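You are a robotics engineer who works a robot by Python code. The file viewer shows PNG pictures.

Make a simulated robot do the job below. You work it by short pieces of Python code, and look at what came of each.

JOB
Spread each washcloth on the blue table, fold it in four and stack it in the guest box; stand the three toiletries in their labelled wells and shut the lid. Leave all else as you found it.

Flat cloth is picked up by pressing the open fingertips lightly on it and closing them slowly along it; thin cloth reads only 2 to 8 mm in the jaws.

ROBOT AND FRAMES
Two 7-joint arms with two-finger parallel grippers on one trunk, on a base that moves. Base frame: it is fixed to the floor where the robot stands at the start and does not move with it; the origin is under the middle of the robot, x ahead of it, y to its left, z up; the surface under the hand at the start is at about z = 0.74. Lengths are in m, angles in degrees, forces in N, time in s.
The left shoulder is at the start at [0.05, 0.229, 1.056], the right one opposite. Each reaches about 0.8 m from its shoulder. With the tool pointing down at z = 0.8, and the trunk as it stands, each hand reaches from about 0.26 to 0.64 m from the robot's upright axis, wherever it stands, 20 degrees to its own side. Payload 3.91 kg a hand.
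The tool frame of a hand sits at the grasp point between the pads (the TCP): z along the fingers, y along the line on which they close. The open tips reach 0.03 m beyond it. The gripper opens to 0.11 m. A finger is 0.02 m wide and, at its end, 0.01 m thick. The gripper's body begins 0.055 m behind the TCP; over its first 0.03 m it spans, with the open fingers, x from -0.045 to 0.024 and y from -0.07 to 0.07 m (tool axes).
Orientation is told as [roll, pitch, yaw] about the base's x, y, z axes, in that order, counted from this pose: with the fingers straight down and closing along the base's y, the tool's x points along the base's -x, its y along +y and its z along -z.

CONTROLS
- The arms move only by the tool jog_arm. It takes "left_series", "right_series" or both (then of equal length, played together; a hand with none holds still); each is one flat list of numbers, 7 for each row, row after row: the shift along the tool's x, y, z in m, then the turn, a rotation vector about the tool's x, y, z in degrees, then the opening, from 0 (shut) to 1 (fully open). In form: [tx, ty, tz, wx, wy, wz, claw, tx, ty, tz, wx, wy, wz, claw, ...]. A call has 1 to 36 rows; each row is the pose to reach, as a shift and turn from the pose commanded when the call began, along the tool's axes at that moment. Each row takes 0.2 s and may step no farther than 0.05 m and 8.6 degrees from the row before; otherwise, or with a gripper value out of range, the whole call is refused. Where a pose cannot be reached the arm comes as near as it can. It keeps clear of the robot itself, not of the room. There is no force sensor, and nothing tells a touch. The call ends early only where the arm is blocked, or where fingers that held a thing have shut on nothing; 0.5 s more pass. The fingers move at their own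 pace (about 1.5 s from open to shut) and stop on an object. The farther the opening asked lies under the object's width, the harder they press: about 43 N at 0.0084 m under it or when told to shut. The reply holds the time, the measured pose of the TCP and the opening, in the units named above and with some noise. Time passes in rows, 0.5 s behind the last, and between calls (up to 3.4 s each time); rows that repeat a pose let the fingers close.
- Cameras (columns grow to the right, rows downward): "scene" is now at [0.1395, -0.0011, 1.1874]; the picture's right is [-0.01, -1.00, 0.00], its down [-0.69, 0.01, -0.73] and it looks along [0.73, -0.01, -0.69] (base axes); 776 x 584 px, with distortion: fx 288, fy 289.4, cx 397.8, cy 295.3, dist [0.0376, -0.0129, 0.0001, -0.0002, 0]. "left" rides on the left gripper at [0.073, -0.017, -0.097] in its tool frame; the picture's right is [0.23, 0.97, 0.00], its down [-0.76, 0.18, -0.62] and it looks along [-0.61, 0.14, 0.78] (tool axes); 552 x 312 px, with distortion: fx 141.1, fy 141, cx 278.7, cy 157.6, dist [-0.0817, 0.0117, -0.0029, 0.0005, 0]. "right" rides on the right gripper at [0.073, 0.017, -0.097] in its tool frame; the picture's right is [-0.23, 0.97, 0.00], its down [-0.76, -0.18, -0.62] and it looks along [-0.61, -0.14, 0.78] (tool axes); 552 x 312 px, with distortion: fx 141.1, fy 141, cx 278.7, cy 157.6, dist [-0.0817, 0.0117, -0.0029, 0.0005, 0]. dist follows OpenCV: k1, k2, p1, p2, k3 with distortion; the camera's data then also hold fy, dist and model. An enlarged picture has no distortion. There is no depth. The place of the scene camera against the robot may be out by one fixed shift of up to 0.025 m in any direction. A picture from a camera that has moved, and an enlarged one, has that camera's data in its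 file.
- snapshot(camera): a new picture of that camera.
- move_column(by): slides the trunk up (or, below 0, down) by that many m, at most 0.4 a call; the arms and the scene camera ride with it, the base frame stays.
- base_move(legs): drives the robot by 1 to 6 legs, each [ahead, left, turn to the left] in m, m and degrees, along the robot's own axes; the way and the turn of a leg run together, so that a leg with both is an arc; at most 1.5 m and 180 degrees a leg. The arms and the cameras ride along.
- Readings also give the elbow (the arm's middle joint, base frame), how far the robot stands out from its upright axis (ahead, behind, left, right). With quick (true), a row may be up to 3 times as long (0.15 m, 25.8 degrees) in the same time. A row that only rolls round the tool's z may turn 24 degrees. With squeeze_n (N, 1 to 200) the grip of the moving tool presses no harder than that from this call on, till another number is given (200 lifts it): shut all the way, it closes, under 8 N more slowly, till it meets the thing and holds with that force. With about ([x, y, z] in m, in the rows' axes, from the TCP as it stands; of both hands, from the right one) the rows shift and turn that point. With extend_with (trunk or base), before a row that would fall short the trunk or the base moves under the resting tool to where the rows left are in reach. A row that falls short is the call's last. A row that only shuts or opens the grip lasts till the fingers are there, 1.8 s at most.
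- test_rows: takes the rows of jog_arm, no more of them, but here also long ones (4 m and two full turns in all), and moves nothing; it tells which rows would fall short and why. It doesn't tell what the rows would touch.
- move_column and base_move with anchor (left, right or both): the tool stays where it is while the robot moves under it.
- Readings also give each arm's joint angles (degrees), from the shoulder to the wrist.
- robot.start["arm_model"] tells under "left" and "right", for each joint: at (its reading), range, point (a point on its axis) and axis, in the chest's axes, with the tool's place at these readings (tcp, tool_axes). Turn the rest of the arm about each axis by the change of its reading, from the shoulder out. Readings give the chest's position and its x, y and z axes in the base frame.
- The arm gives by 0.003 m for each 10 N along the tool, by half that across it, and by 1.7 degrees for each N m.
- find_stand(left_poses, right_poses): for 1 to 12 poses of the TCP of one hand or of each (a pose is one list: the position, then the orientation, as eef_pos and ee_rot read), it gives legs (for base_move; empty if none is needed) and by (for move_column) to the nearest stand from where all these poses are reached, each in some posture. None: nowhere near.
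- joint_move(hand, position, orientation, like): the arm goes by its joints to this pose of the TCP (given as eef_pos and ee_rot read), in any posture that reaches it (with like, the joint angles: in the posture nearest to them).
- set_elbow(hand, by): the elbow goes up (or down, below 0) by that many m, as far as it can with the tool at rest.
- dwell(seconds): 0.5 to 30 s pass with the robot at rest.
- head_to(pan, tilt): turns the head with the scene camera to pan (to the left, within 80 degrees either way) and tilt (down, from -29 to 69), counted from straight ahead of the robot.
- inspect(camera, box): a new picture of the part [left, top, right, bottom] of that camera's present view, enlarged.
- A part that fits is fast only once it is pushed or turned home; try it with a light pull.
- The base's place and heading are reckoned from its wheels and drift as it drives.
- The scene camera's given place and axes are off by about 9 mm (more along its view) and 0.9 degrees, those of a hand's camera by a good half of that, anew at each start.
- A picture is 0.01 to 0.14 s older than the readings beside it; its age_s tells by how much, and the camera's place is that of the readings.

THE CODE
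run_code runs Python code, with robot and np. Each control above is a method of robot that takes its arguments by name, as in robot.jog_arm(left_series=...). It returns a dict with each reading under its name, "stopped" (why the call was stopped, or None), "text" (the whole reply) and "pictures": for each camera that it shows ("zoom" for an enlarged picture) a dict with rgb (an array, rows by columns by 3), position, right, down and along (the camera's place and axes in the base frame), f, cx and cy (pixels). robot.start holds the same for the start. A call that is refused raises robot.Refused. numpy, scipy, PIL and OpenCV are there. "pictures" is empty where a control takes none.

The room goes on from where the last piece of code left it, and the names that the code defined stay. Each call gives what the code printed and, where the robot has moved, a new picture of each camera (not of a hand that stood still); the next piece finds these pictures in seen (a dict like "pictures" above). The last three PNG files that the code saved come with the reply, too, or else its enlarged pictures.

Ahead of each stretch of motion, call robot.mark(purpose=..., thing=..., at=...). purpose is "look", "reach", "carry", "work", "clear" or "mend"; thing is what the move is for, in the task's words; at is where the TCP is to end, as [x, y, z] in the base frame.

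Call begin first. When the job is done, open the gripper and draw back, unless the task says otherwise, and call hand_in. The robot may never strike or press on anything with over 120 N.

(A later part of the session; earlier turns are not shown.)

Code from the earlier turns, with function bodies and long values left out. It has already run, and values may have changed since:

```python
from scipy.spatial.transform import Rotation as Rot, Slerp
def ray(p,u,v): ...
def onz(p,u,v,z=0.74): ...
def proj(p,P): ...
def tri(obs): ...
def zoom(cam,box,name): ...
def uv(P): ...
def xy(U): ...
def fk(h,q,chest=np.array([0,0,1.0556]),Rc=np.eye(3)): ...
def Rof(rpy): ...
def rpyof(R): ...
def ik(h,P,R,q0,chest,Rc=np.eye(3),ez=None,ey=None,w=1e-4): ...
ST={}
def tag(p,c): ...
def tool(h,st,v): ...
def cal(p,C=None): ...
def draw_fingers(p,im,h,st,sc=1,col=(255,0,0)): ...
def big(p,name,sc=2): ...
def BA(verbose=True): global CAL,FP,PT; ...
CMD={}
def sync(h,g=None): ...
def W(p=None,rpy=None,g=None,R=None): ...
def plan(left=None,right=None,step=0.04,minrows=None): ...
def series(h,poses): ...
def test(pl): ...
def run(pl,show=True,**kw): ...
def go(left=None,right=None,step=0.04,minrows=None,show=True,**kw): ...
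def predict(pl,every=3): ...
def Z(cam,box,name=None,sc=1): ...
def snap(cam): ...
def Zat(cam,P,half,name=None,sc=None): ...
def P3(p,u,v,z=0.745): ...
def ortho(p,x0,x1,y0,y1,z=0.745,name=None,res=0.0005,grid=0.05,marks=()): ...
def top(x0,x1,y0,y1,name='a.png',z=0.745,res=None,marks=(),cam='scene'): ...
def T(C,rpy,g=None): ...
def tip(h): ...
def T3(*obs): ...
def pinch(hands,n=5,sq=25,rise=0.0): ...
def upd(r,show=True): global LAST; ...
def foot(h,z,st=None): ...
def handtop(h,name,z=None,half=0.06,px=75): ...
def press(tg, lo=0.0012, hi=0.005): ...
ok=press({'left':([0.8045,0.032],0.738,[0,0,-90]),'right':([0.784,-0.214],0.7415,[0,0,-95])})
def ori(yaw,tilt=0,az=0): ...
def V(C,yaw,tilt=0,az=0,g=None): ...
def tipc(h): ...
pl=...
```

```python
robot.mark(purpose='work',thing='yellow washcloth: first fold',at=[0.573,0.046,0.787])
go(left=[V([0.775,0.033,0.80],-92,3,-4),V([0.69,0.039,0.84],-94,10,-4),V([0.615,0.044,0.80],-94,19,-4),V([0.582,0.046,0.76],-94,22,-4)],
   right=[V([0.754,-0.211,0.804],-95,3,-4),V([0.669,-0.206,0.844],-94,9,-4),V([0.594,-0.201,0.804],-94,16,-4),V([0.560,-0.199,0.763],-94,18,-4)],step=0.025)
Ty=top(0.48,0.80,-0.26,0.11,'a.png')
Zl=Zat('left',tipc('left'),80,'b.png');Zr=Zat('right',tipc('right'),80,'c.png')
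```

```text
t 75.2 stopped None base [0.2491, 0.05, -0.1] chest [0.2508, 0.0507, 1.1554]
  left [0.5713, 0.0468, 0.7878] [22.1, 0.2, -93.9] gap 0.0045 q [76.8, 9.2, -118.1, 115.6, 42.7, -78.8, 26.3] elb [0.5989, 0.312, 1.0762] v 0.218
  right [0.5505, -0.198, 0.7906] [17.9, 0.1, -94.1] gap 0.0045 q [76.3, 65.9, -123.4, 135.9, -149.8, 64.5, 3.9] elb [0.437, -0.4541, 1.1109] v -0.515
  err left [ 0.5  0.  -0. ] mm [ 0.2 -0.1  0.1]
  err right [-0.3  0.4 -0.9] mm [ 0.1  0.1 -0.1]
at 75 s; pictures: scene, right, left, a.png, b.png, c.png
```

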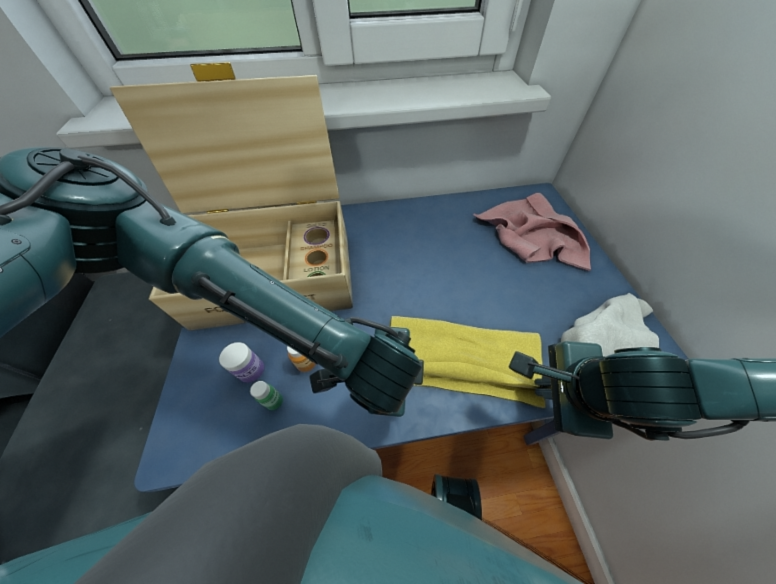

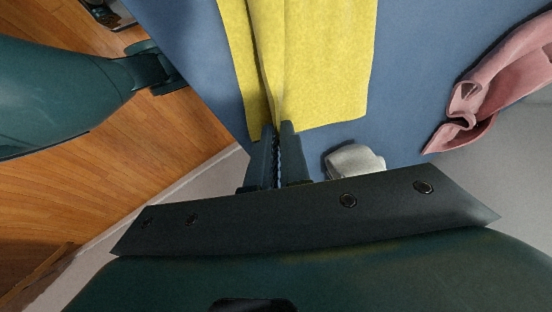

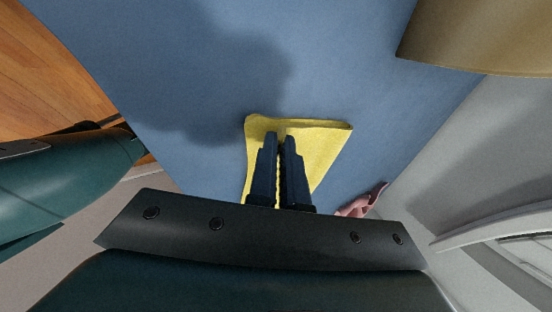

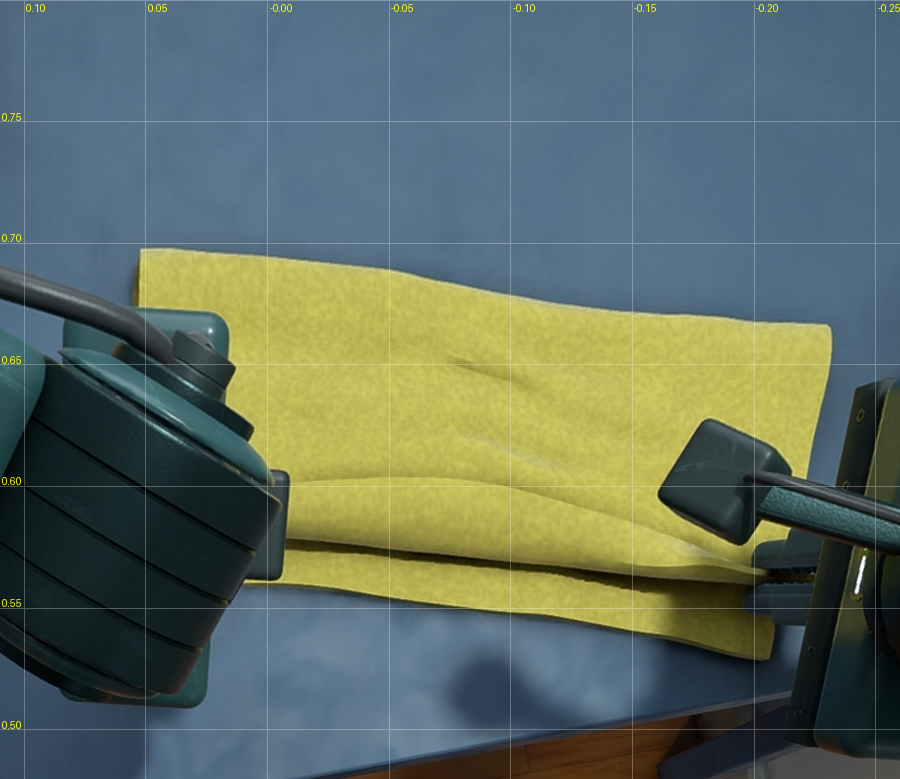

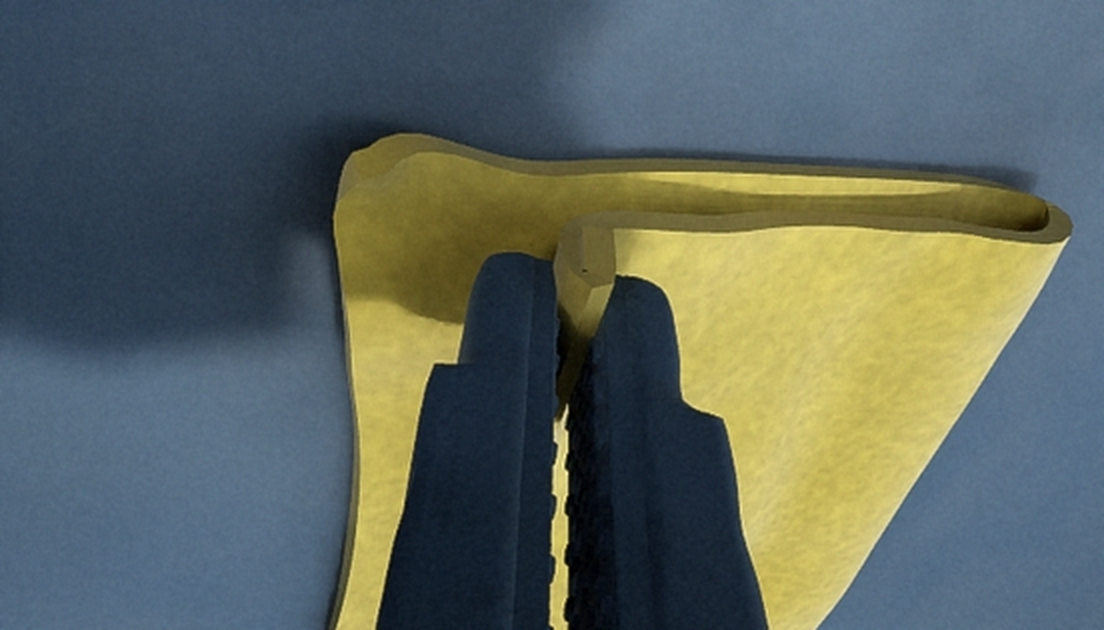

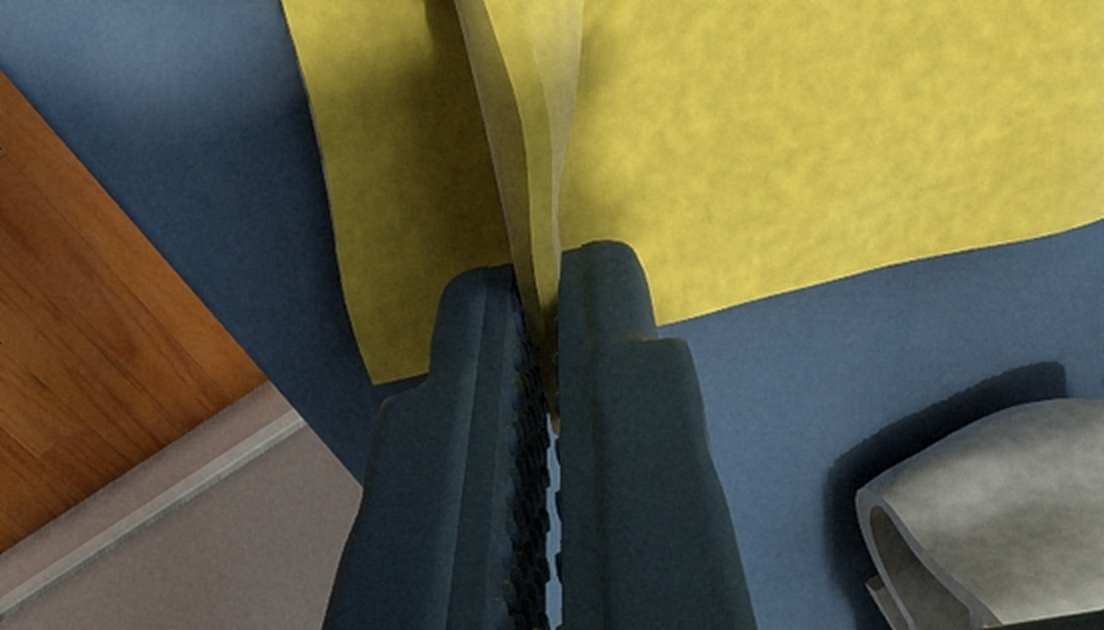

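```python
robot.mark(purpose='clear',thing='yellow washcloth',at=[0.55,0.046,0.79])
go(left=[V([0.572,0.047,0.763],-94,22,-4,0.034)],right=[V([0.551,-0.198,0.765],-94,18,-4,0.034)],minrows=3)
Ty=top(0.48,0.80,-0.26,0.11,'a.png')
Zl=Zat('left',tipc('left'),80,'b.png');Zr=Zat('right',tipc('right'),80,'c.png')
```

```text
t 76.3 stopped None base [0.2491, 0.05, -0.1] chest [0.2508, 0.0508, 1.1554]
  left [0.5618, 0.0477, 0.7911] [22.1, 0.1, -93.9] gap 0.0334 q [76.6, 9.0, -118.1, 117.4, 42.4, -80.3, 27.6] elb [0.599, 0.311, 1.0751] v 0.217
  right [0.5423, -0.1973, 0.7924] [17.9, 0.0, -94.1] gap 0.0346 q [75.7, 66.6, -123.6, 137.5, -151.0, 65.4, 4.6] elb [0.4327, -0.4561, 1.1109] v -0.516
  err left [ 1.  -0.1  0.3] mm [ 0.1 -0.1  0.1]
  err right [ 0.5  0.1 -1.1] mm [ 0.   0.1 -0.1]
at 76 s; pictures: scene, right, left, a.png, b.png, c.png
```

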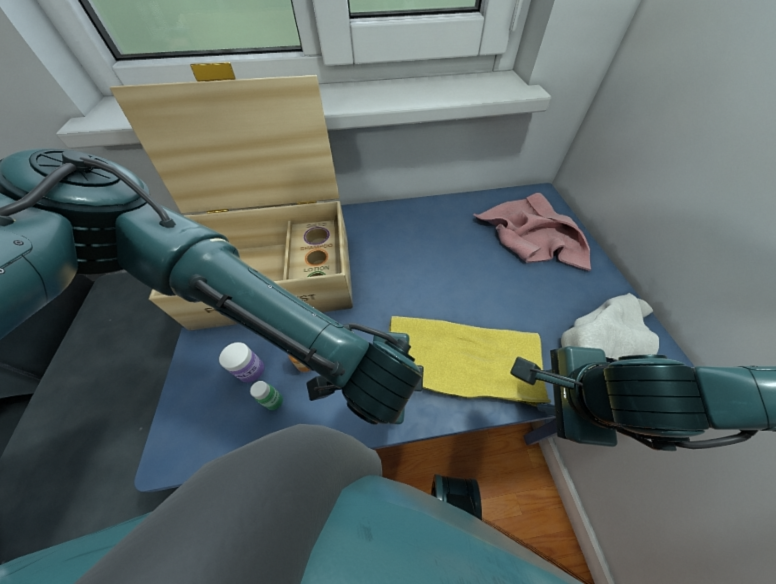

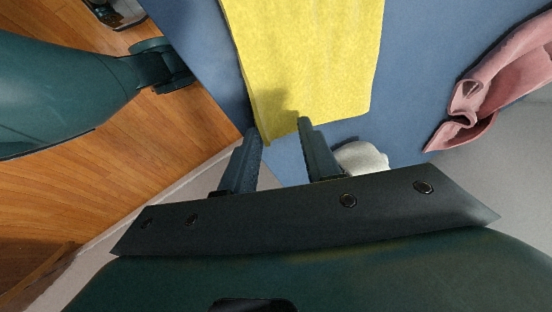

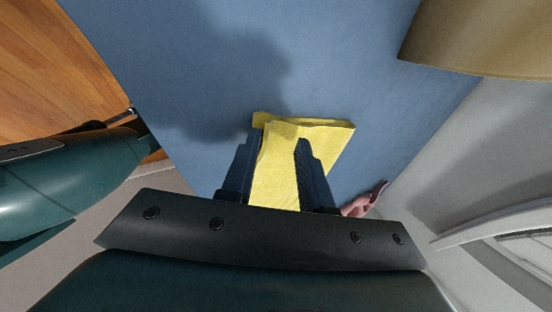

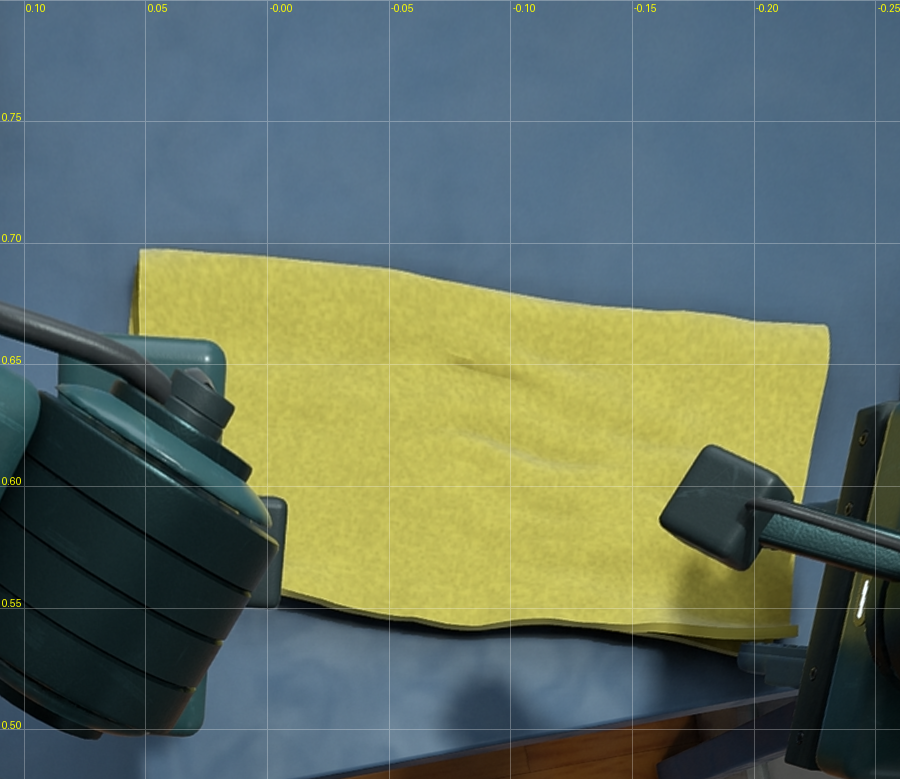

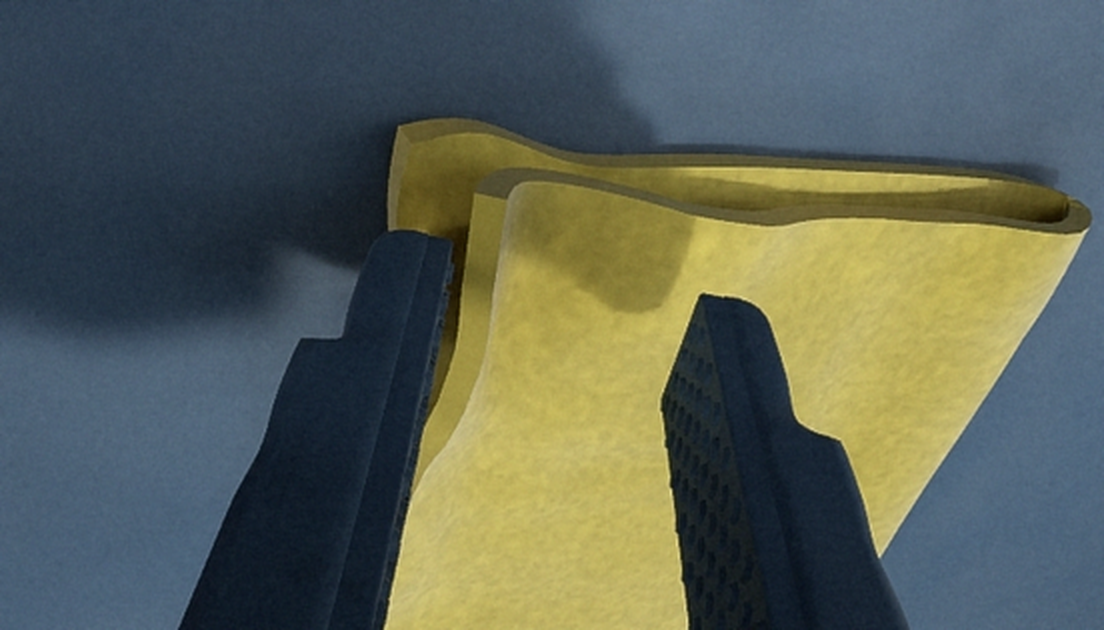

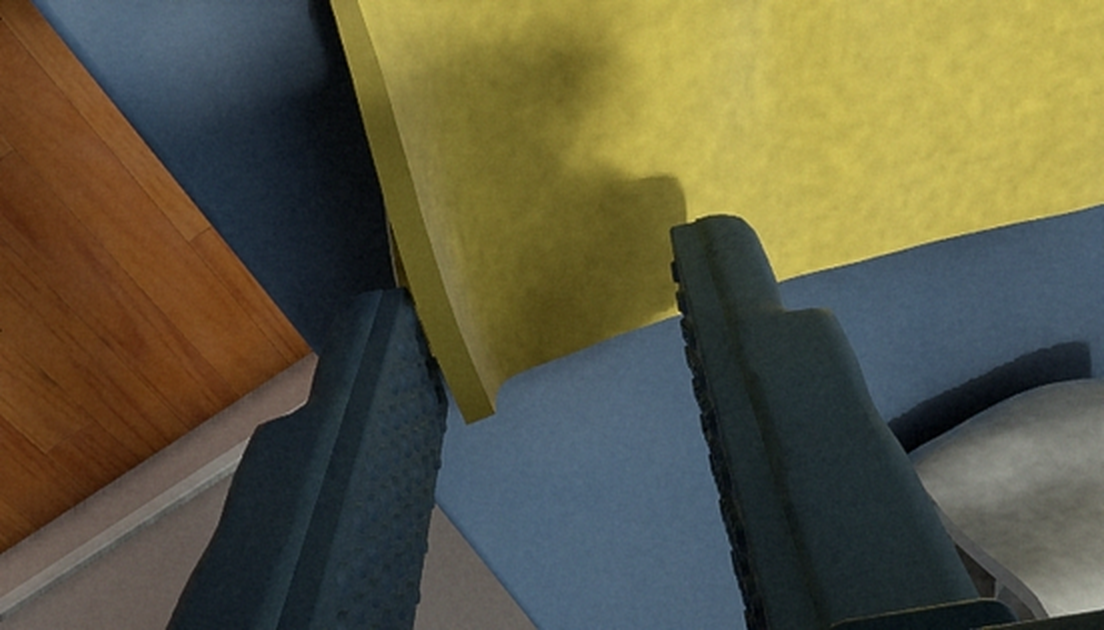

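```python
robot.mark(purpose='reach',thing='yellow washcloth, right end of the strip',at=[0.598,-0.206,0.775])
pl=plan(left=[V([0.562,0.052,0.80],-88,18,-4),V([0.58,0.10,0.86],-45,8,-4),V([0.60,0.14,0.875],-4,0,0,0.045)],
        right=[V([0.543,-0.199,0.795],-88,14,-4),V([0.575,-0.203,0.81],-45,4,0),V([0.598,-0.207,0.775],-6,5,90,0.04)],step=0.025)
test(pl);predict({'right':pl['right']},4)
```

```text
16 rows: every row is in reach
right 3 [ 0.541 -0.2    0.832] [  87.   69. -123.  140. -131.   67.  -21.] e0.000 [ 0.426 -0.462  1.137] v-0.521
right 7 [ 0.568 -0.202  0.84 ] [  93.   66. -123.  133. -116.   66.  -56.] e0.000 [ 0.444 -0.454  1.152] v-0.516
right 11 [ 0.586 -0.206  0.828] [  94.   64. -125.  126. -110.   61.  -88.] e0.000 [ 0.452 -0.45   1.154] v-0.513
right 15 [ 0.598 -0.21   0.805] [  92.   62. -127.  120. -105.   55. -113.] e0.000 [ 0.462 -0.444  1.15 ] v-0.509
at 76 s; pictures: scene
```

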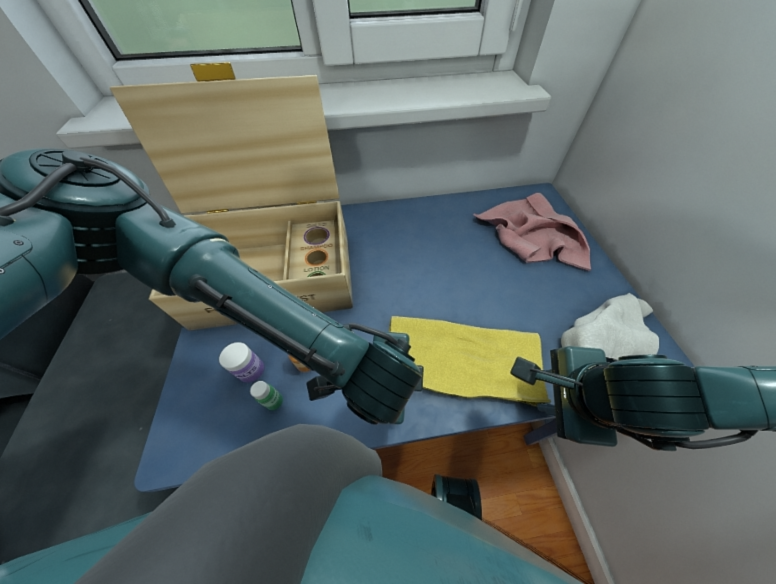

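```python
go(left=[V([0.562,0.052,0.80],-88,18,-4),V([0.58,0.13,0.865],-45,8,-4),V([0.60,0.22,0.885],-4,0,0,0.045)],
        right=[V([0.543,-0.199,0.795],-88,14,-4),V([0.575,-0.203,0.81],-45,4,0),V([0.598,-0.207,0.775],-6,5,90,0.04)],step=0.025)
Ty=top(0.48,0.80,-0.26,0.11,'a.png')
handtop('right','b.png',z=0.752,half=0.08,px=100);
```

```text
t 80.0 stopped None base [0.2491, 0.05, -0.1] chest [0.2506, 0.0508, 1.1564]
  left [0.6009, 0.2201, 0.9148] [-0.1, 0.1, -4.1] gap 0.0445 q [80.8, 50.5, -90.7, 126.4, 80.9, -87.2, 72.1] elb [0.5099, 0.5069, 1.1221] v 0.424
  right [0.5977, -0.2095, 0.8044] [5.1, 0.5, -5.9] gap 0.0405 q [88.7, 63.0, -122.5, 119.5, -105.8, 57.0, -114.0] elb [0.4567, -0.4461, 1.1421] v -0.510
  err left [ 0.9  0.1 -0.2] mm [-0.1  0.1 -0.1]
  err right [-0.3  0.1 -0.5] mm [ 0.1 -0.   0.1]
at 80 s; pictures: scene, right, left, a.png, b.png
```

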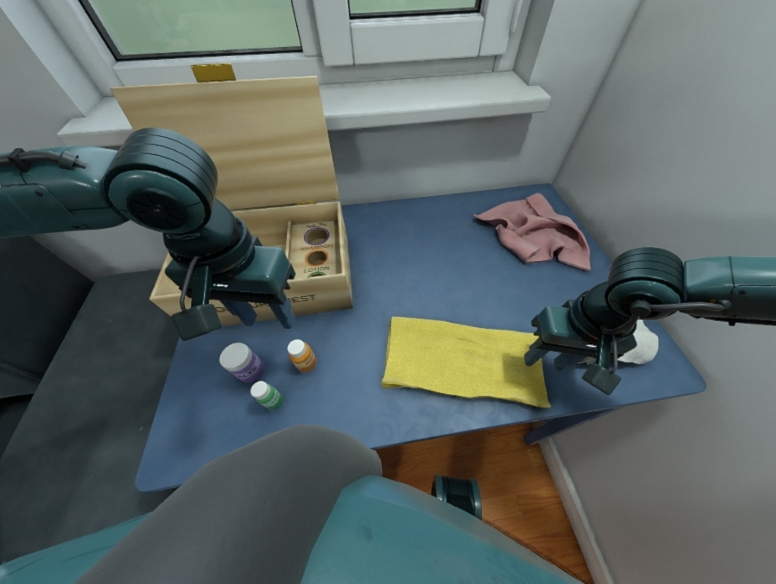

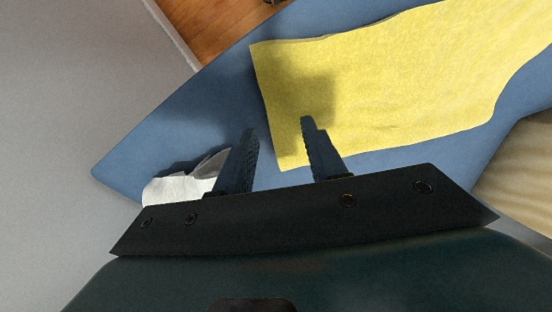

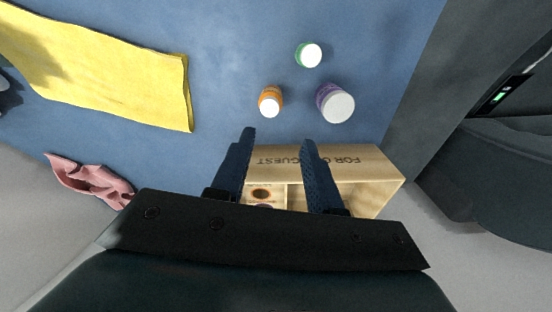

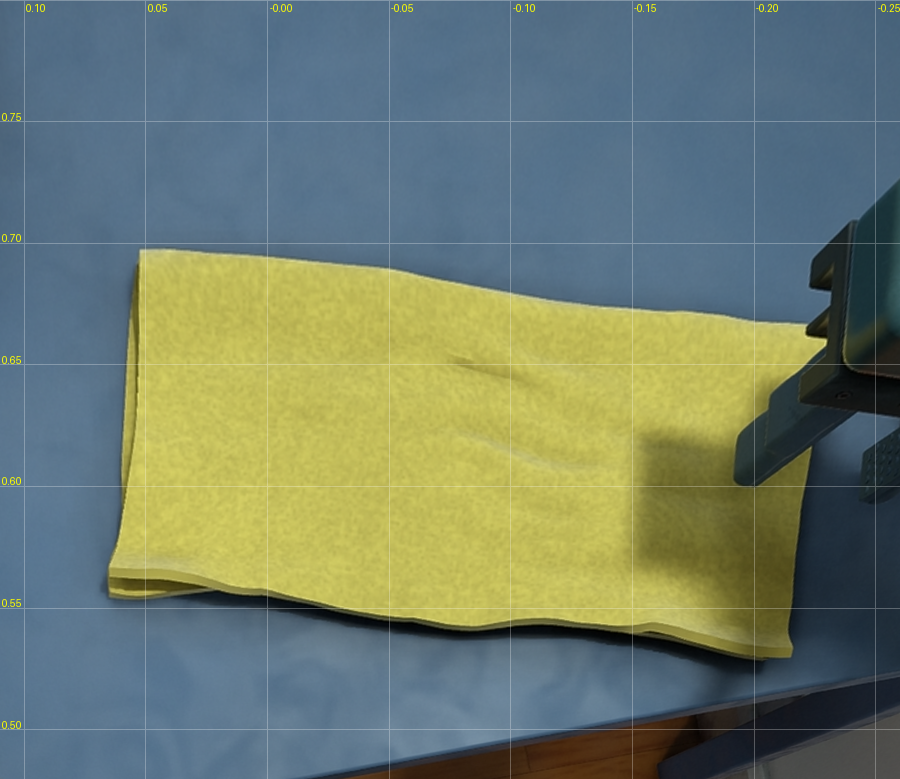

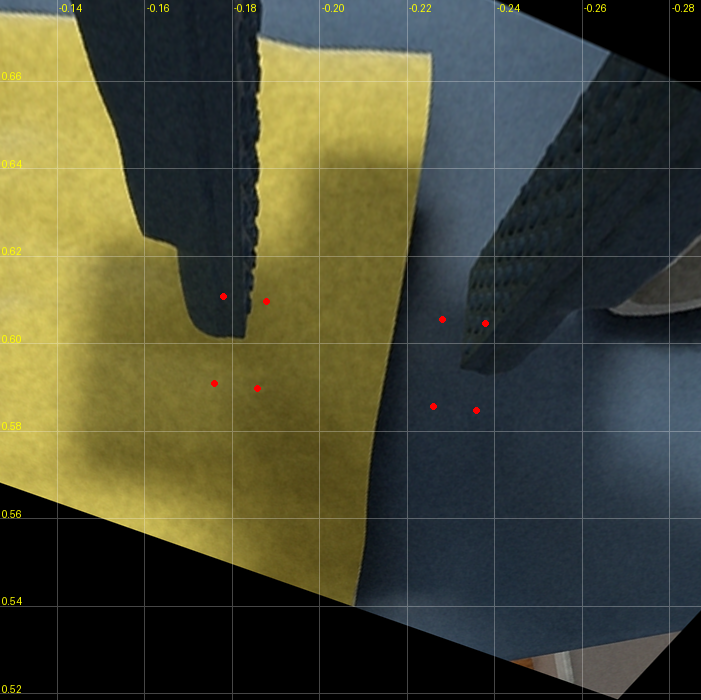

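```python
def press(tg,lo=0.0010):
    go(**{h:[w] for h,w in tg.items()},step=0.01,show=False)
    for it in range(3):
        e={h:ST[h+'_eef_pos'][2]-CMD[h]['p'][2] for h in tg};print({h:(round(float(e[h])*1000,1),tipc(h).round(4)) for h in tg})
        more={h:[W(CMD[h]['p']-[0,0,0.003])] for h in tg if e[h]<lo}
        if not more: return True
        go(**more,show=False)
    return False
ok=press({'right':V([0.594,-0.198,0.743],-7,5,83)})
robot.mark(purpose='work',thing='yellow washcloth: pinch both layers',at=list(CMD['right']['p']))
if ok: pinch(['right'],sq=15)
Zr=Zat('right',tipc('right'),100,'b.png');Zs=Zat('scene',tipc('right'),60,'a.png')
```

```text
{'right': (1.9, array([ 0.5948, -0.198 ,  0.7449]))}
t 84.6 stopped None base [0.2491, 0.05, -0.1] chest [0.2504, 0.0514, 1.1566]
  left [0.6006, 0.2202, 0.9149] [-0.1, 0.0, -4.1] gap 0.0445 q [80.8, 50.4, -90.7, 126.5, 80.7, -87.2, 72.2] elb [0.5102, 0.5061, 1.1222] v 0.423
  right [0.5944, -0.1982, 0.7763] [5.6, -0.1, -6.6] gap 0.0118 q [83.9, 59.9, -122.7, 117.5, -110.7, 53.3, -109.5] elb [0.4689, -0.438, 1.1281] v -0.504
  err right [0.7 2.4 3.4] mm [ 0.6 -0.2  0.4]
at 85 s; pictures: scene, right, b.png, a.png
```

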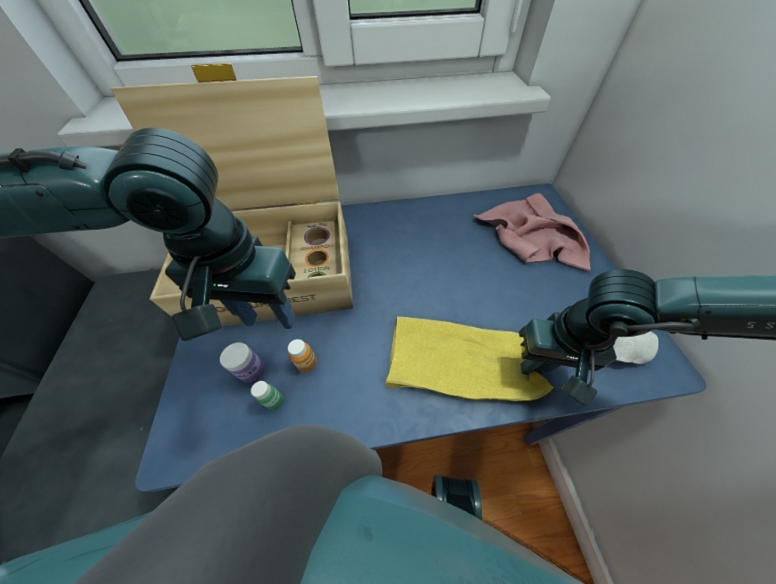

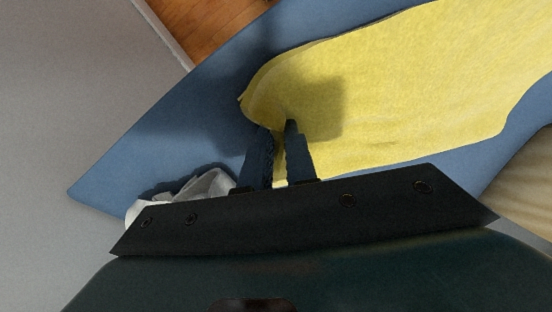

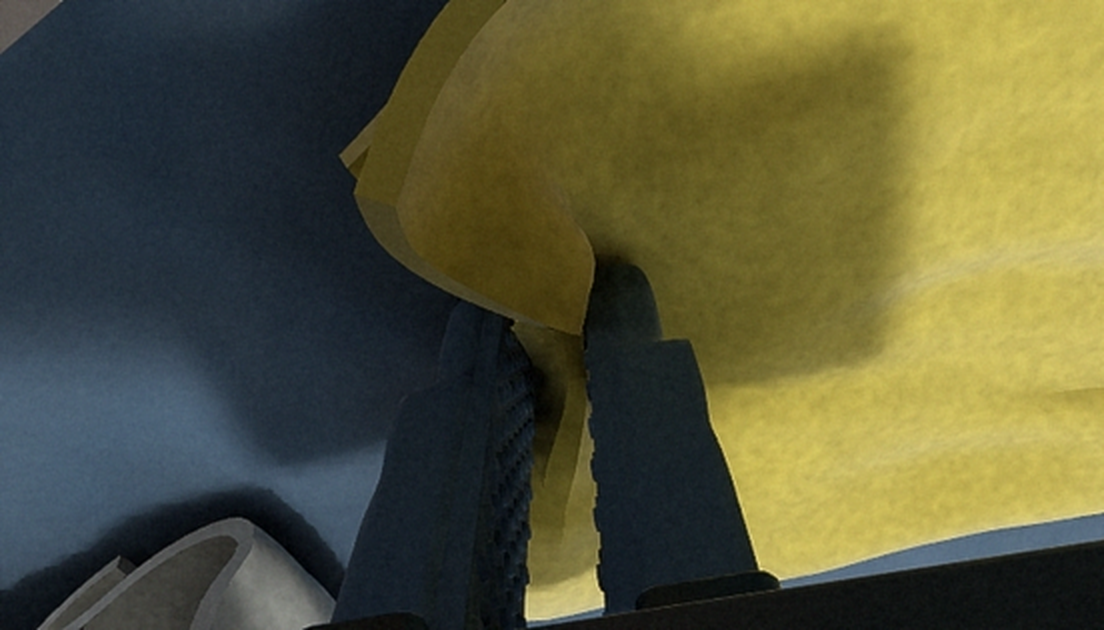

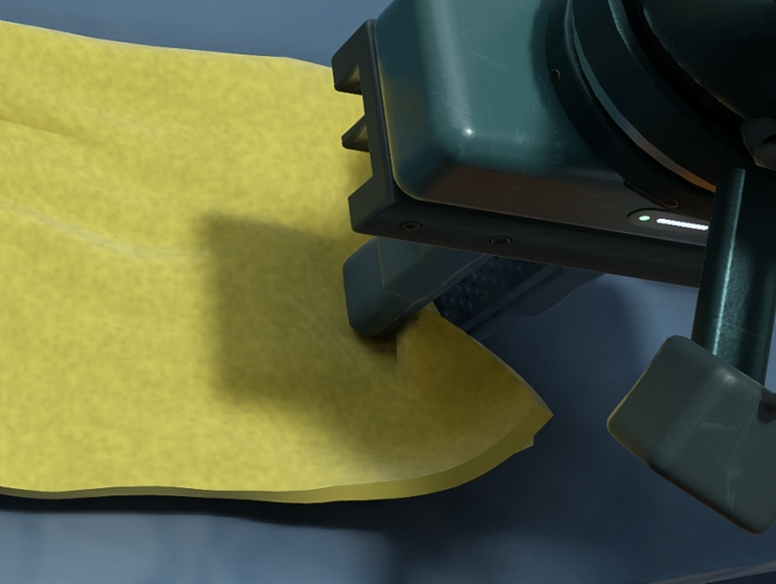

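```python
robot.mark(purpose='work',thing='yellow washcloth: second fold',at=[0.619,0.03,0.797])
pl=plan(right=[V([0.597,-0.168,0.805],-6,0,-96),V([0.606,-0.085,0.848],-6,7,-96),V([0.614,-0.015,0.815],-6,13,-96),V([0.618,0.02,0.772],-6,16,-96)],step=0.025)
test(pl);run(pl)
Ty=top(0.48,0.80,-0.2,0.14,'a.png')
Zr=Zat('right',tipc('right'),110,'b.png');Zl=Zat('left',tipc('right'),70,'c.png')
```

```text
14 rows: every row is in reach
t 87.8 stopped None base [0.2491, 0.05, -0.1] chest [0.2506, 0.0509, 1.1554]
  left [0.6009, 0.2197, 0.9149] [-0.1, 0.0, -4.1] gap 0.0445 q [81.0, 50.4, -90.6, 126.5, 80.9, -87.3, 72.2] elb [0.511, 0.5061, 1.122] v 0.423
  right [0.6186, 0.0287, 0.8004] [-16.1, -0.1, -6.1] gap 0.0107 q [84.6, 5.1, -116.2, 93.1, -95.6, 79.8, -83.4] elb [0.6091, -0.187, 1.1169] v -0.277
  err right [-0.3  0.5 -0.4] mm [-0.1 -0.1 -0.1]
at 88 s; pictures: scene, right, a.png, b.png, c.png
```

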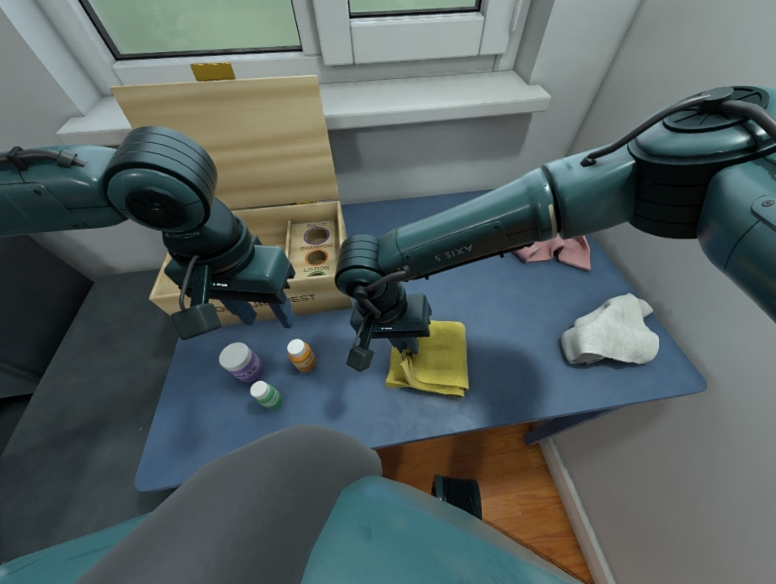

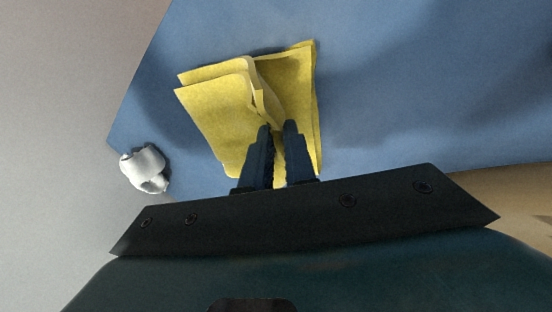

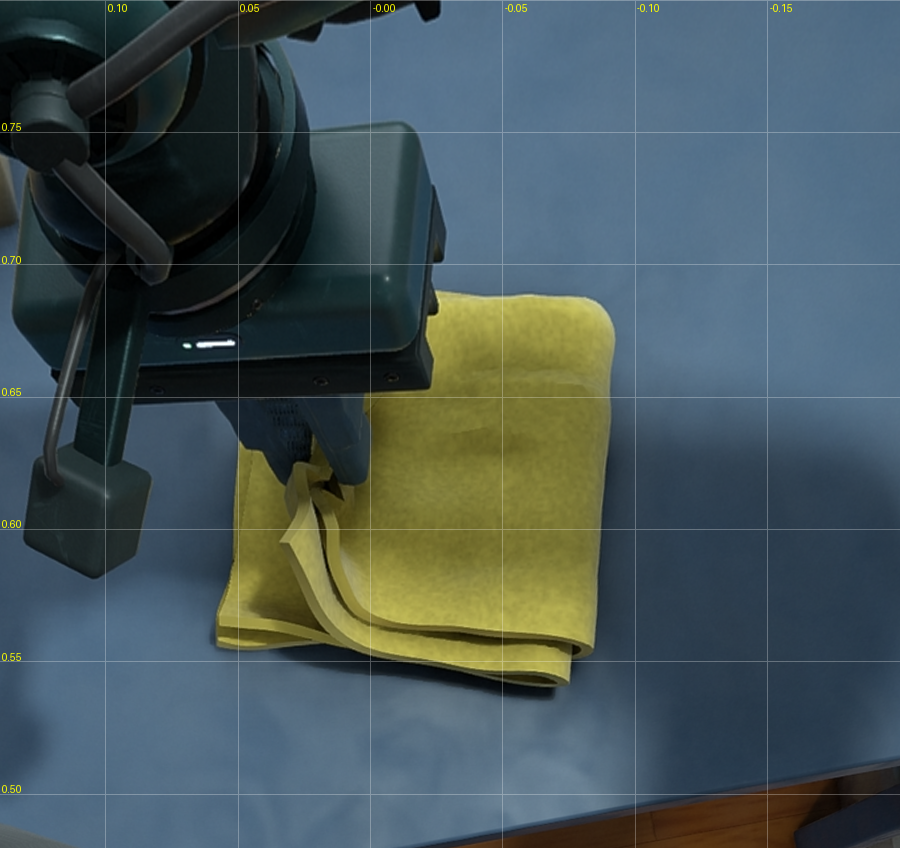

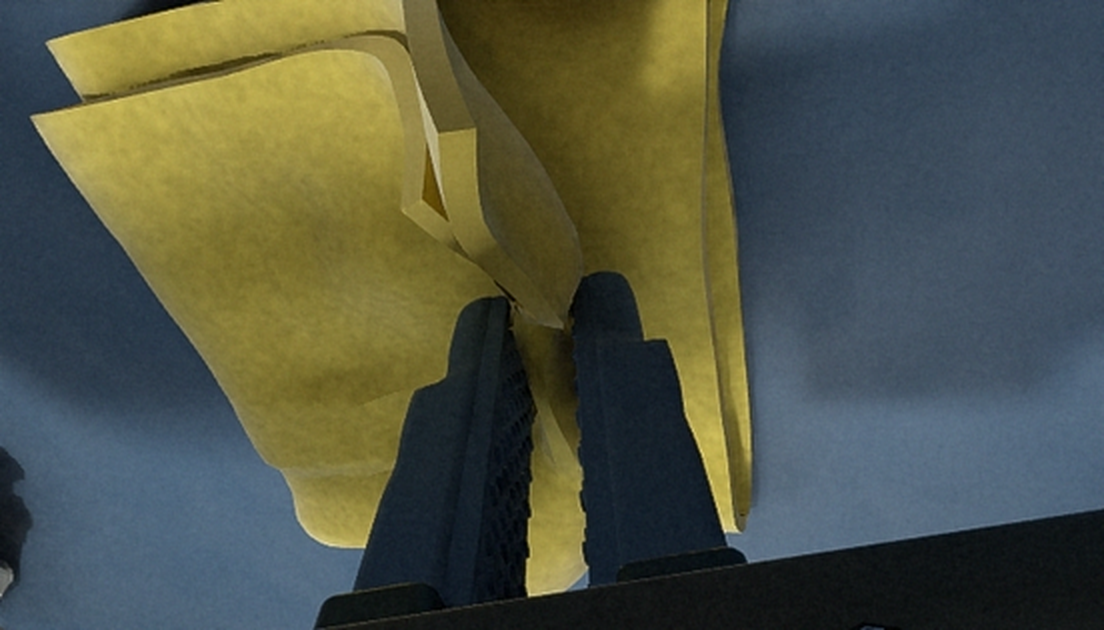

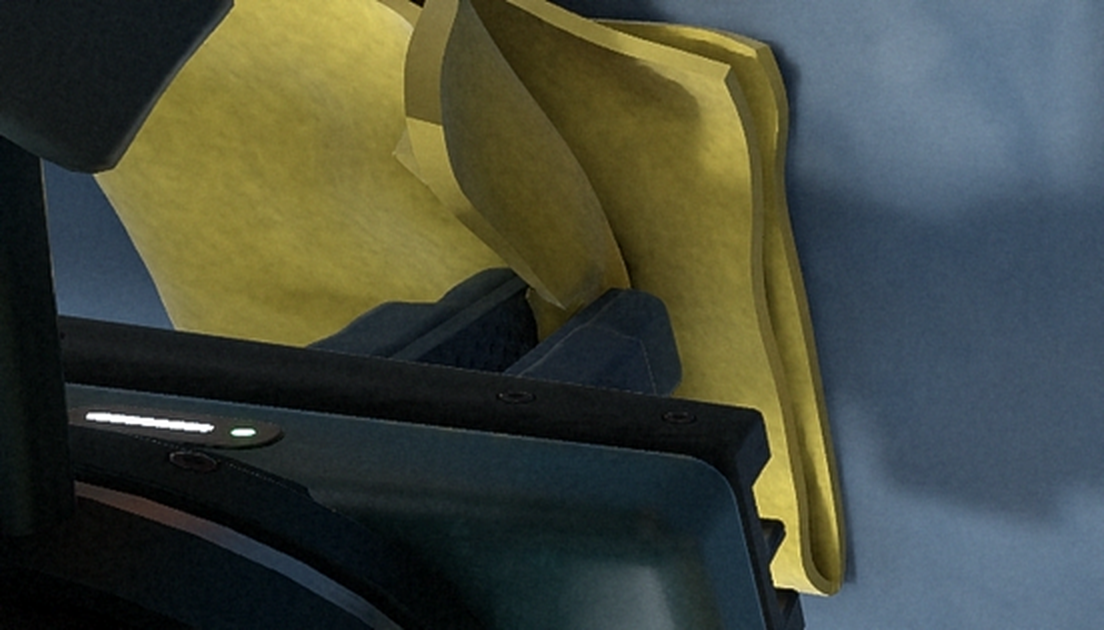

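```python
robot.mark(purpose='clear',thing='yellow washcloth',at=[0.62,0.05,0.84])
go(right=[V([0.6185,0.023,0.767],-6,16,-96),V([0.62,0.036,0.768],-6,16,-96,0.04),V([0.621,0.05,0.808],-6,12,-96)],minrows=[1,3,2],step=0.025)
Ty=top(0.48,0.80,-0.2,0.14,'a.png')
Zr=Zat('right',[0.62,0,0.75],110,'b.png')
```

```text
t 89.5 stopped None base [0.2491, 0.05, -0.1] chest [0.2507, 0.0509, 1.1554]
  left [0.6009, 0.2198, 0.9148] [-0.1, 0.0, -4.1] gap 0.0445 q [81.0, 50.4, -90.6, 126.5, 80.9, -87.3, 72.2] elb [0.511, 0.5061, 1.122] v 0.423
  right [0.622, 0.0565, 0.8371] [-11.8, 0.1, -6.1] gap 0.0397 q [87.3, 4.6, -111.3, 94.1, -93.0, 80.5, -83.4] elb [0.611, -0.1838, 1.1339] v -0.274
  err right [ 0.3  0.3 -0.2] mm [ 0.2  0.1 -0.1]
at 90 s; pictures: scene, right, a.png, b.png
```

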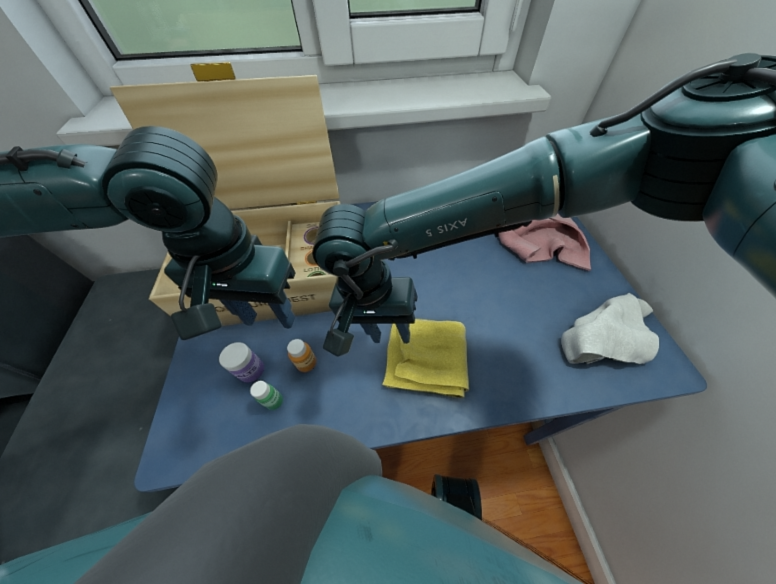

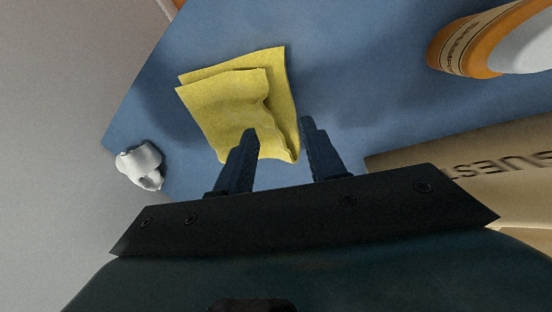

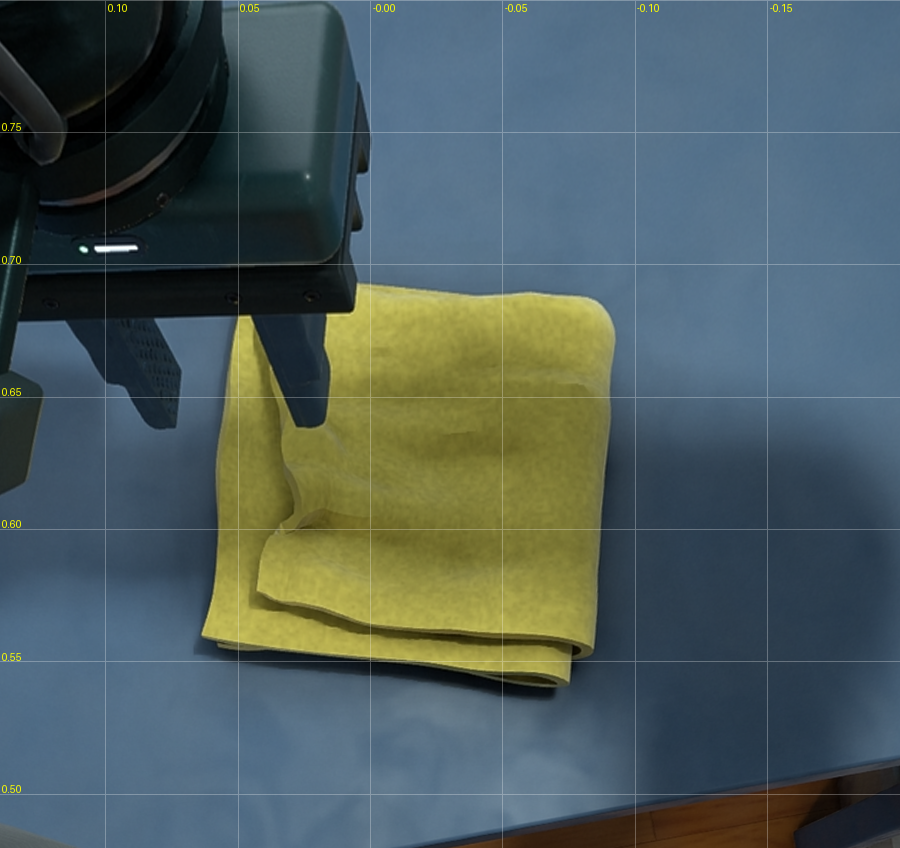

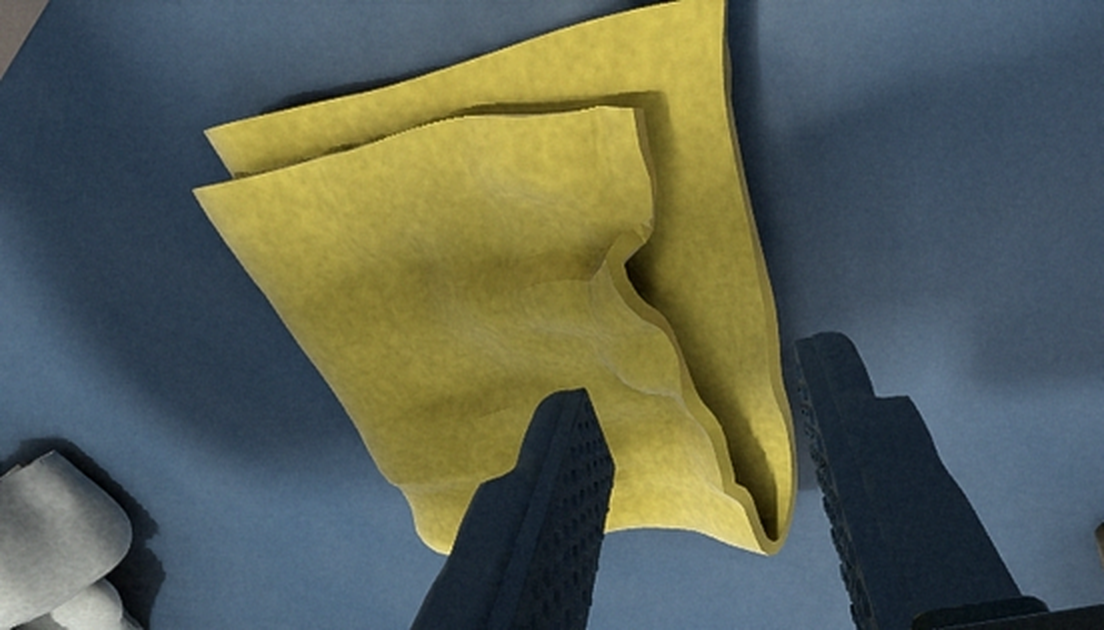

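```python
robot.mark(purpose='reach',thing='folded yellow washcloth, at its spine',at=[0.615,-0.068,0.78])
pl=plan(right=[V([0.64,-0.05,0.85],-6,3,-96),V([0.70,-0.22,0.86],-6,5,0),V([0.74,-0.30,0.85],-10,10,-10)],
        left=[V([0.60,0.20,0.88],-4,0,0),V([0.61,0.03,0.85],-4,4,86,0.052),V([0.614,-0.066,0.79],-4,8,86)],step=0.035)
test(pl);predict(pl,4)
print([round(float(np.linalg.norm(a['p']-b['p'])),3) for a,b in zip(pl['left'],pl['right'])])
```

```text
14 rows: every row is in reach
left 3 [0.6  0.2  0.91] [ 80.  46. -91. 126.  80. -87.  75.] e0.000 [0.525 0.491 1.117] v0.406
left 7 [0.606 0.092 0.894] [ 79.  23. -93. 113.  78. -90.  86.] e0.000 [0.588 0.385 1.1  ] v0.291
left 11 [ 0.612 -0.029  0.849] [ 76.  -2. -97.  88.  75. -90.  87.] e0.000 [0.599 0.248 1.076] v0.155
left 13 [ 0.614 -0.07   0.82 ] [ 73. -12. -99.  74.  74. -88.  85.] e0.000 [0.585 0.198 1.062] v0.107
right 3 [ 0.64  -0.048  0.88 ] [  93.   30. -110.  111.  -94.   75.  -93.] e0.000 [ 0.579 -0.317  1.165] v-0.401
right 7 [ 0.677 -0.167  0.889] [  96.   51. -112.  112.  -96.   71. -112.] e0.000 [ 0.511 -0.406  1.17 ] v-0.479
right 11 [ 0.719 -0.267  0.885] [  96.   61. -113.  103.  -97.   67. -128.] e0.000 [ 0.468 -0.44   1.166] v-0.506
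right 13 [ 0.735 -0.299  0.88 ] [  96.   62. -113.   99.  -98.   65. -131.] e0.000 [ 0.461 -0.444  1.163] v-0.509
[0.193, 0.211, 0.232, 0.253, 0.267, 0.273, 0.272, 0.269, 0.265, 0.263, 0.263, 0.263, 0.264, 0.266]
at 90 s; pictures: scene
```

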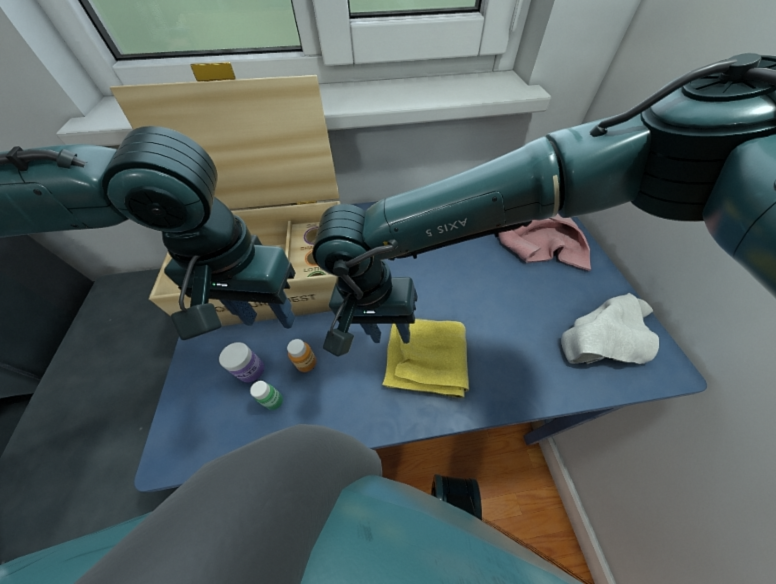

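```python
run(pl)
handtop('left','a.png',z=0.755,half=0.08,px=100)
Zr=Zat('right',[0.93,-0.3,0.76],100,'b.png')
Tp=top(0.78,1.14,-0.46,-0.10,'c.png',z=0.755)
```

```text
t 92.8 stopped None base [0.2491, 0.05, -0.1] chest [0.2506, 0.051, 1.1551]
  left [0.6145, -0.0703, 0.8196] [8.0, -0.1, -3.9] gap 0.0525 q [72.7, -11.8, -99.1, 74.1, 74.2, -88.4, 84.7] elb [0.5863, 0.197, 1.0628] v 0.106
  right [0.7353, -0.2991, 0.8782] [0.2, -10.1, -9.8] gap 0.0397 q [94.8, 62.7, -112.6, 98.8, -98.5, 64.5, -131.3] elb [0.46, -0.4451, 1.1612] v -0.510
  err left [ 0.8 -0.1 -0.1] mm [-0.  -0.1  0.1]
  err right [ 0.4 -0.  -1.3] mm [ 0.2 -0.1  0.2]
at 93 s; pictures: scene, right, left, a.png, b.png, c.png
```

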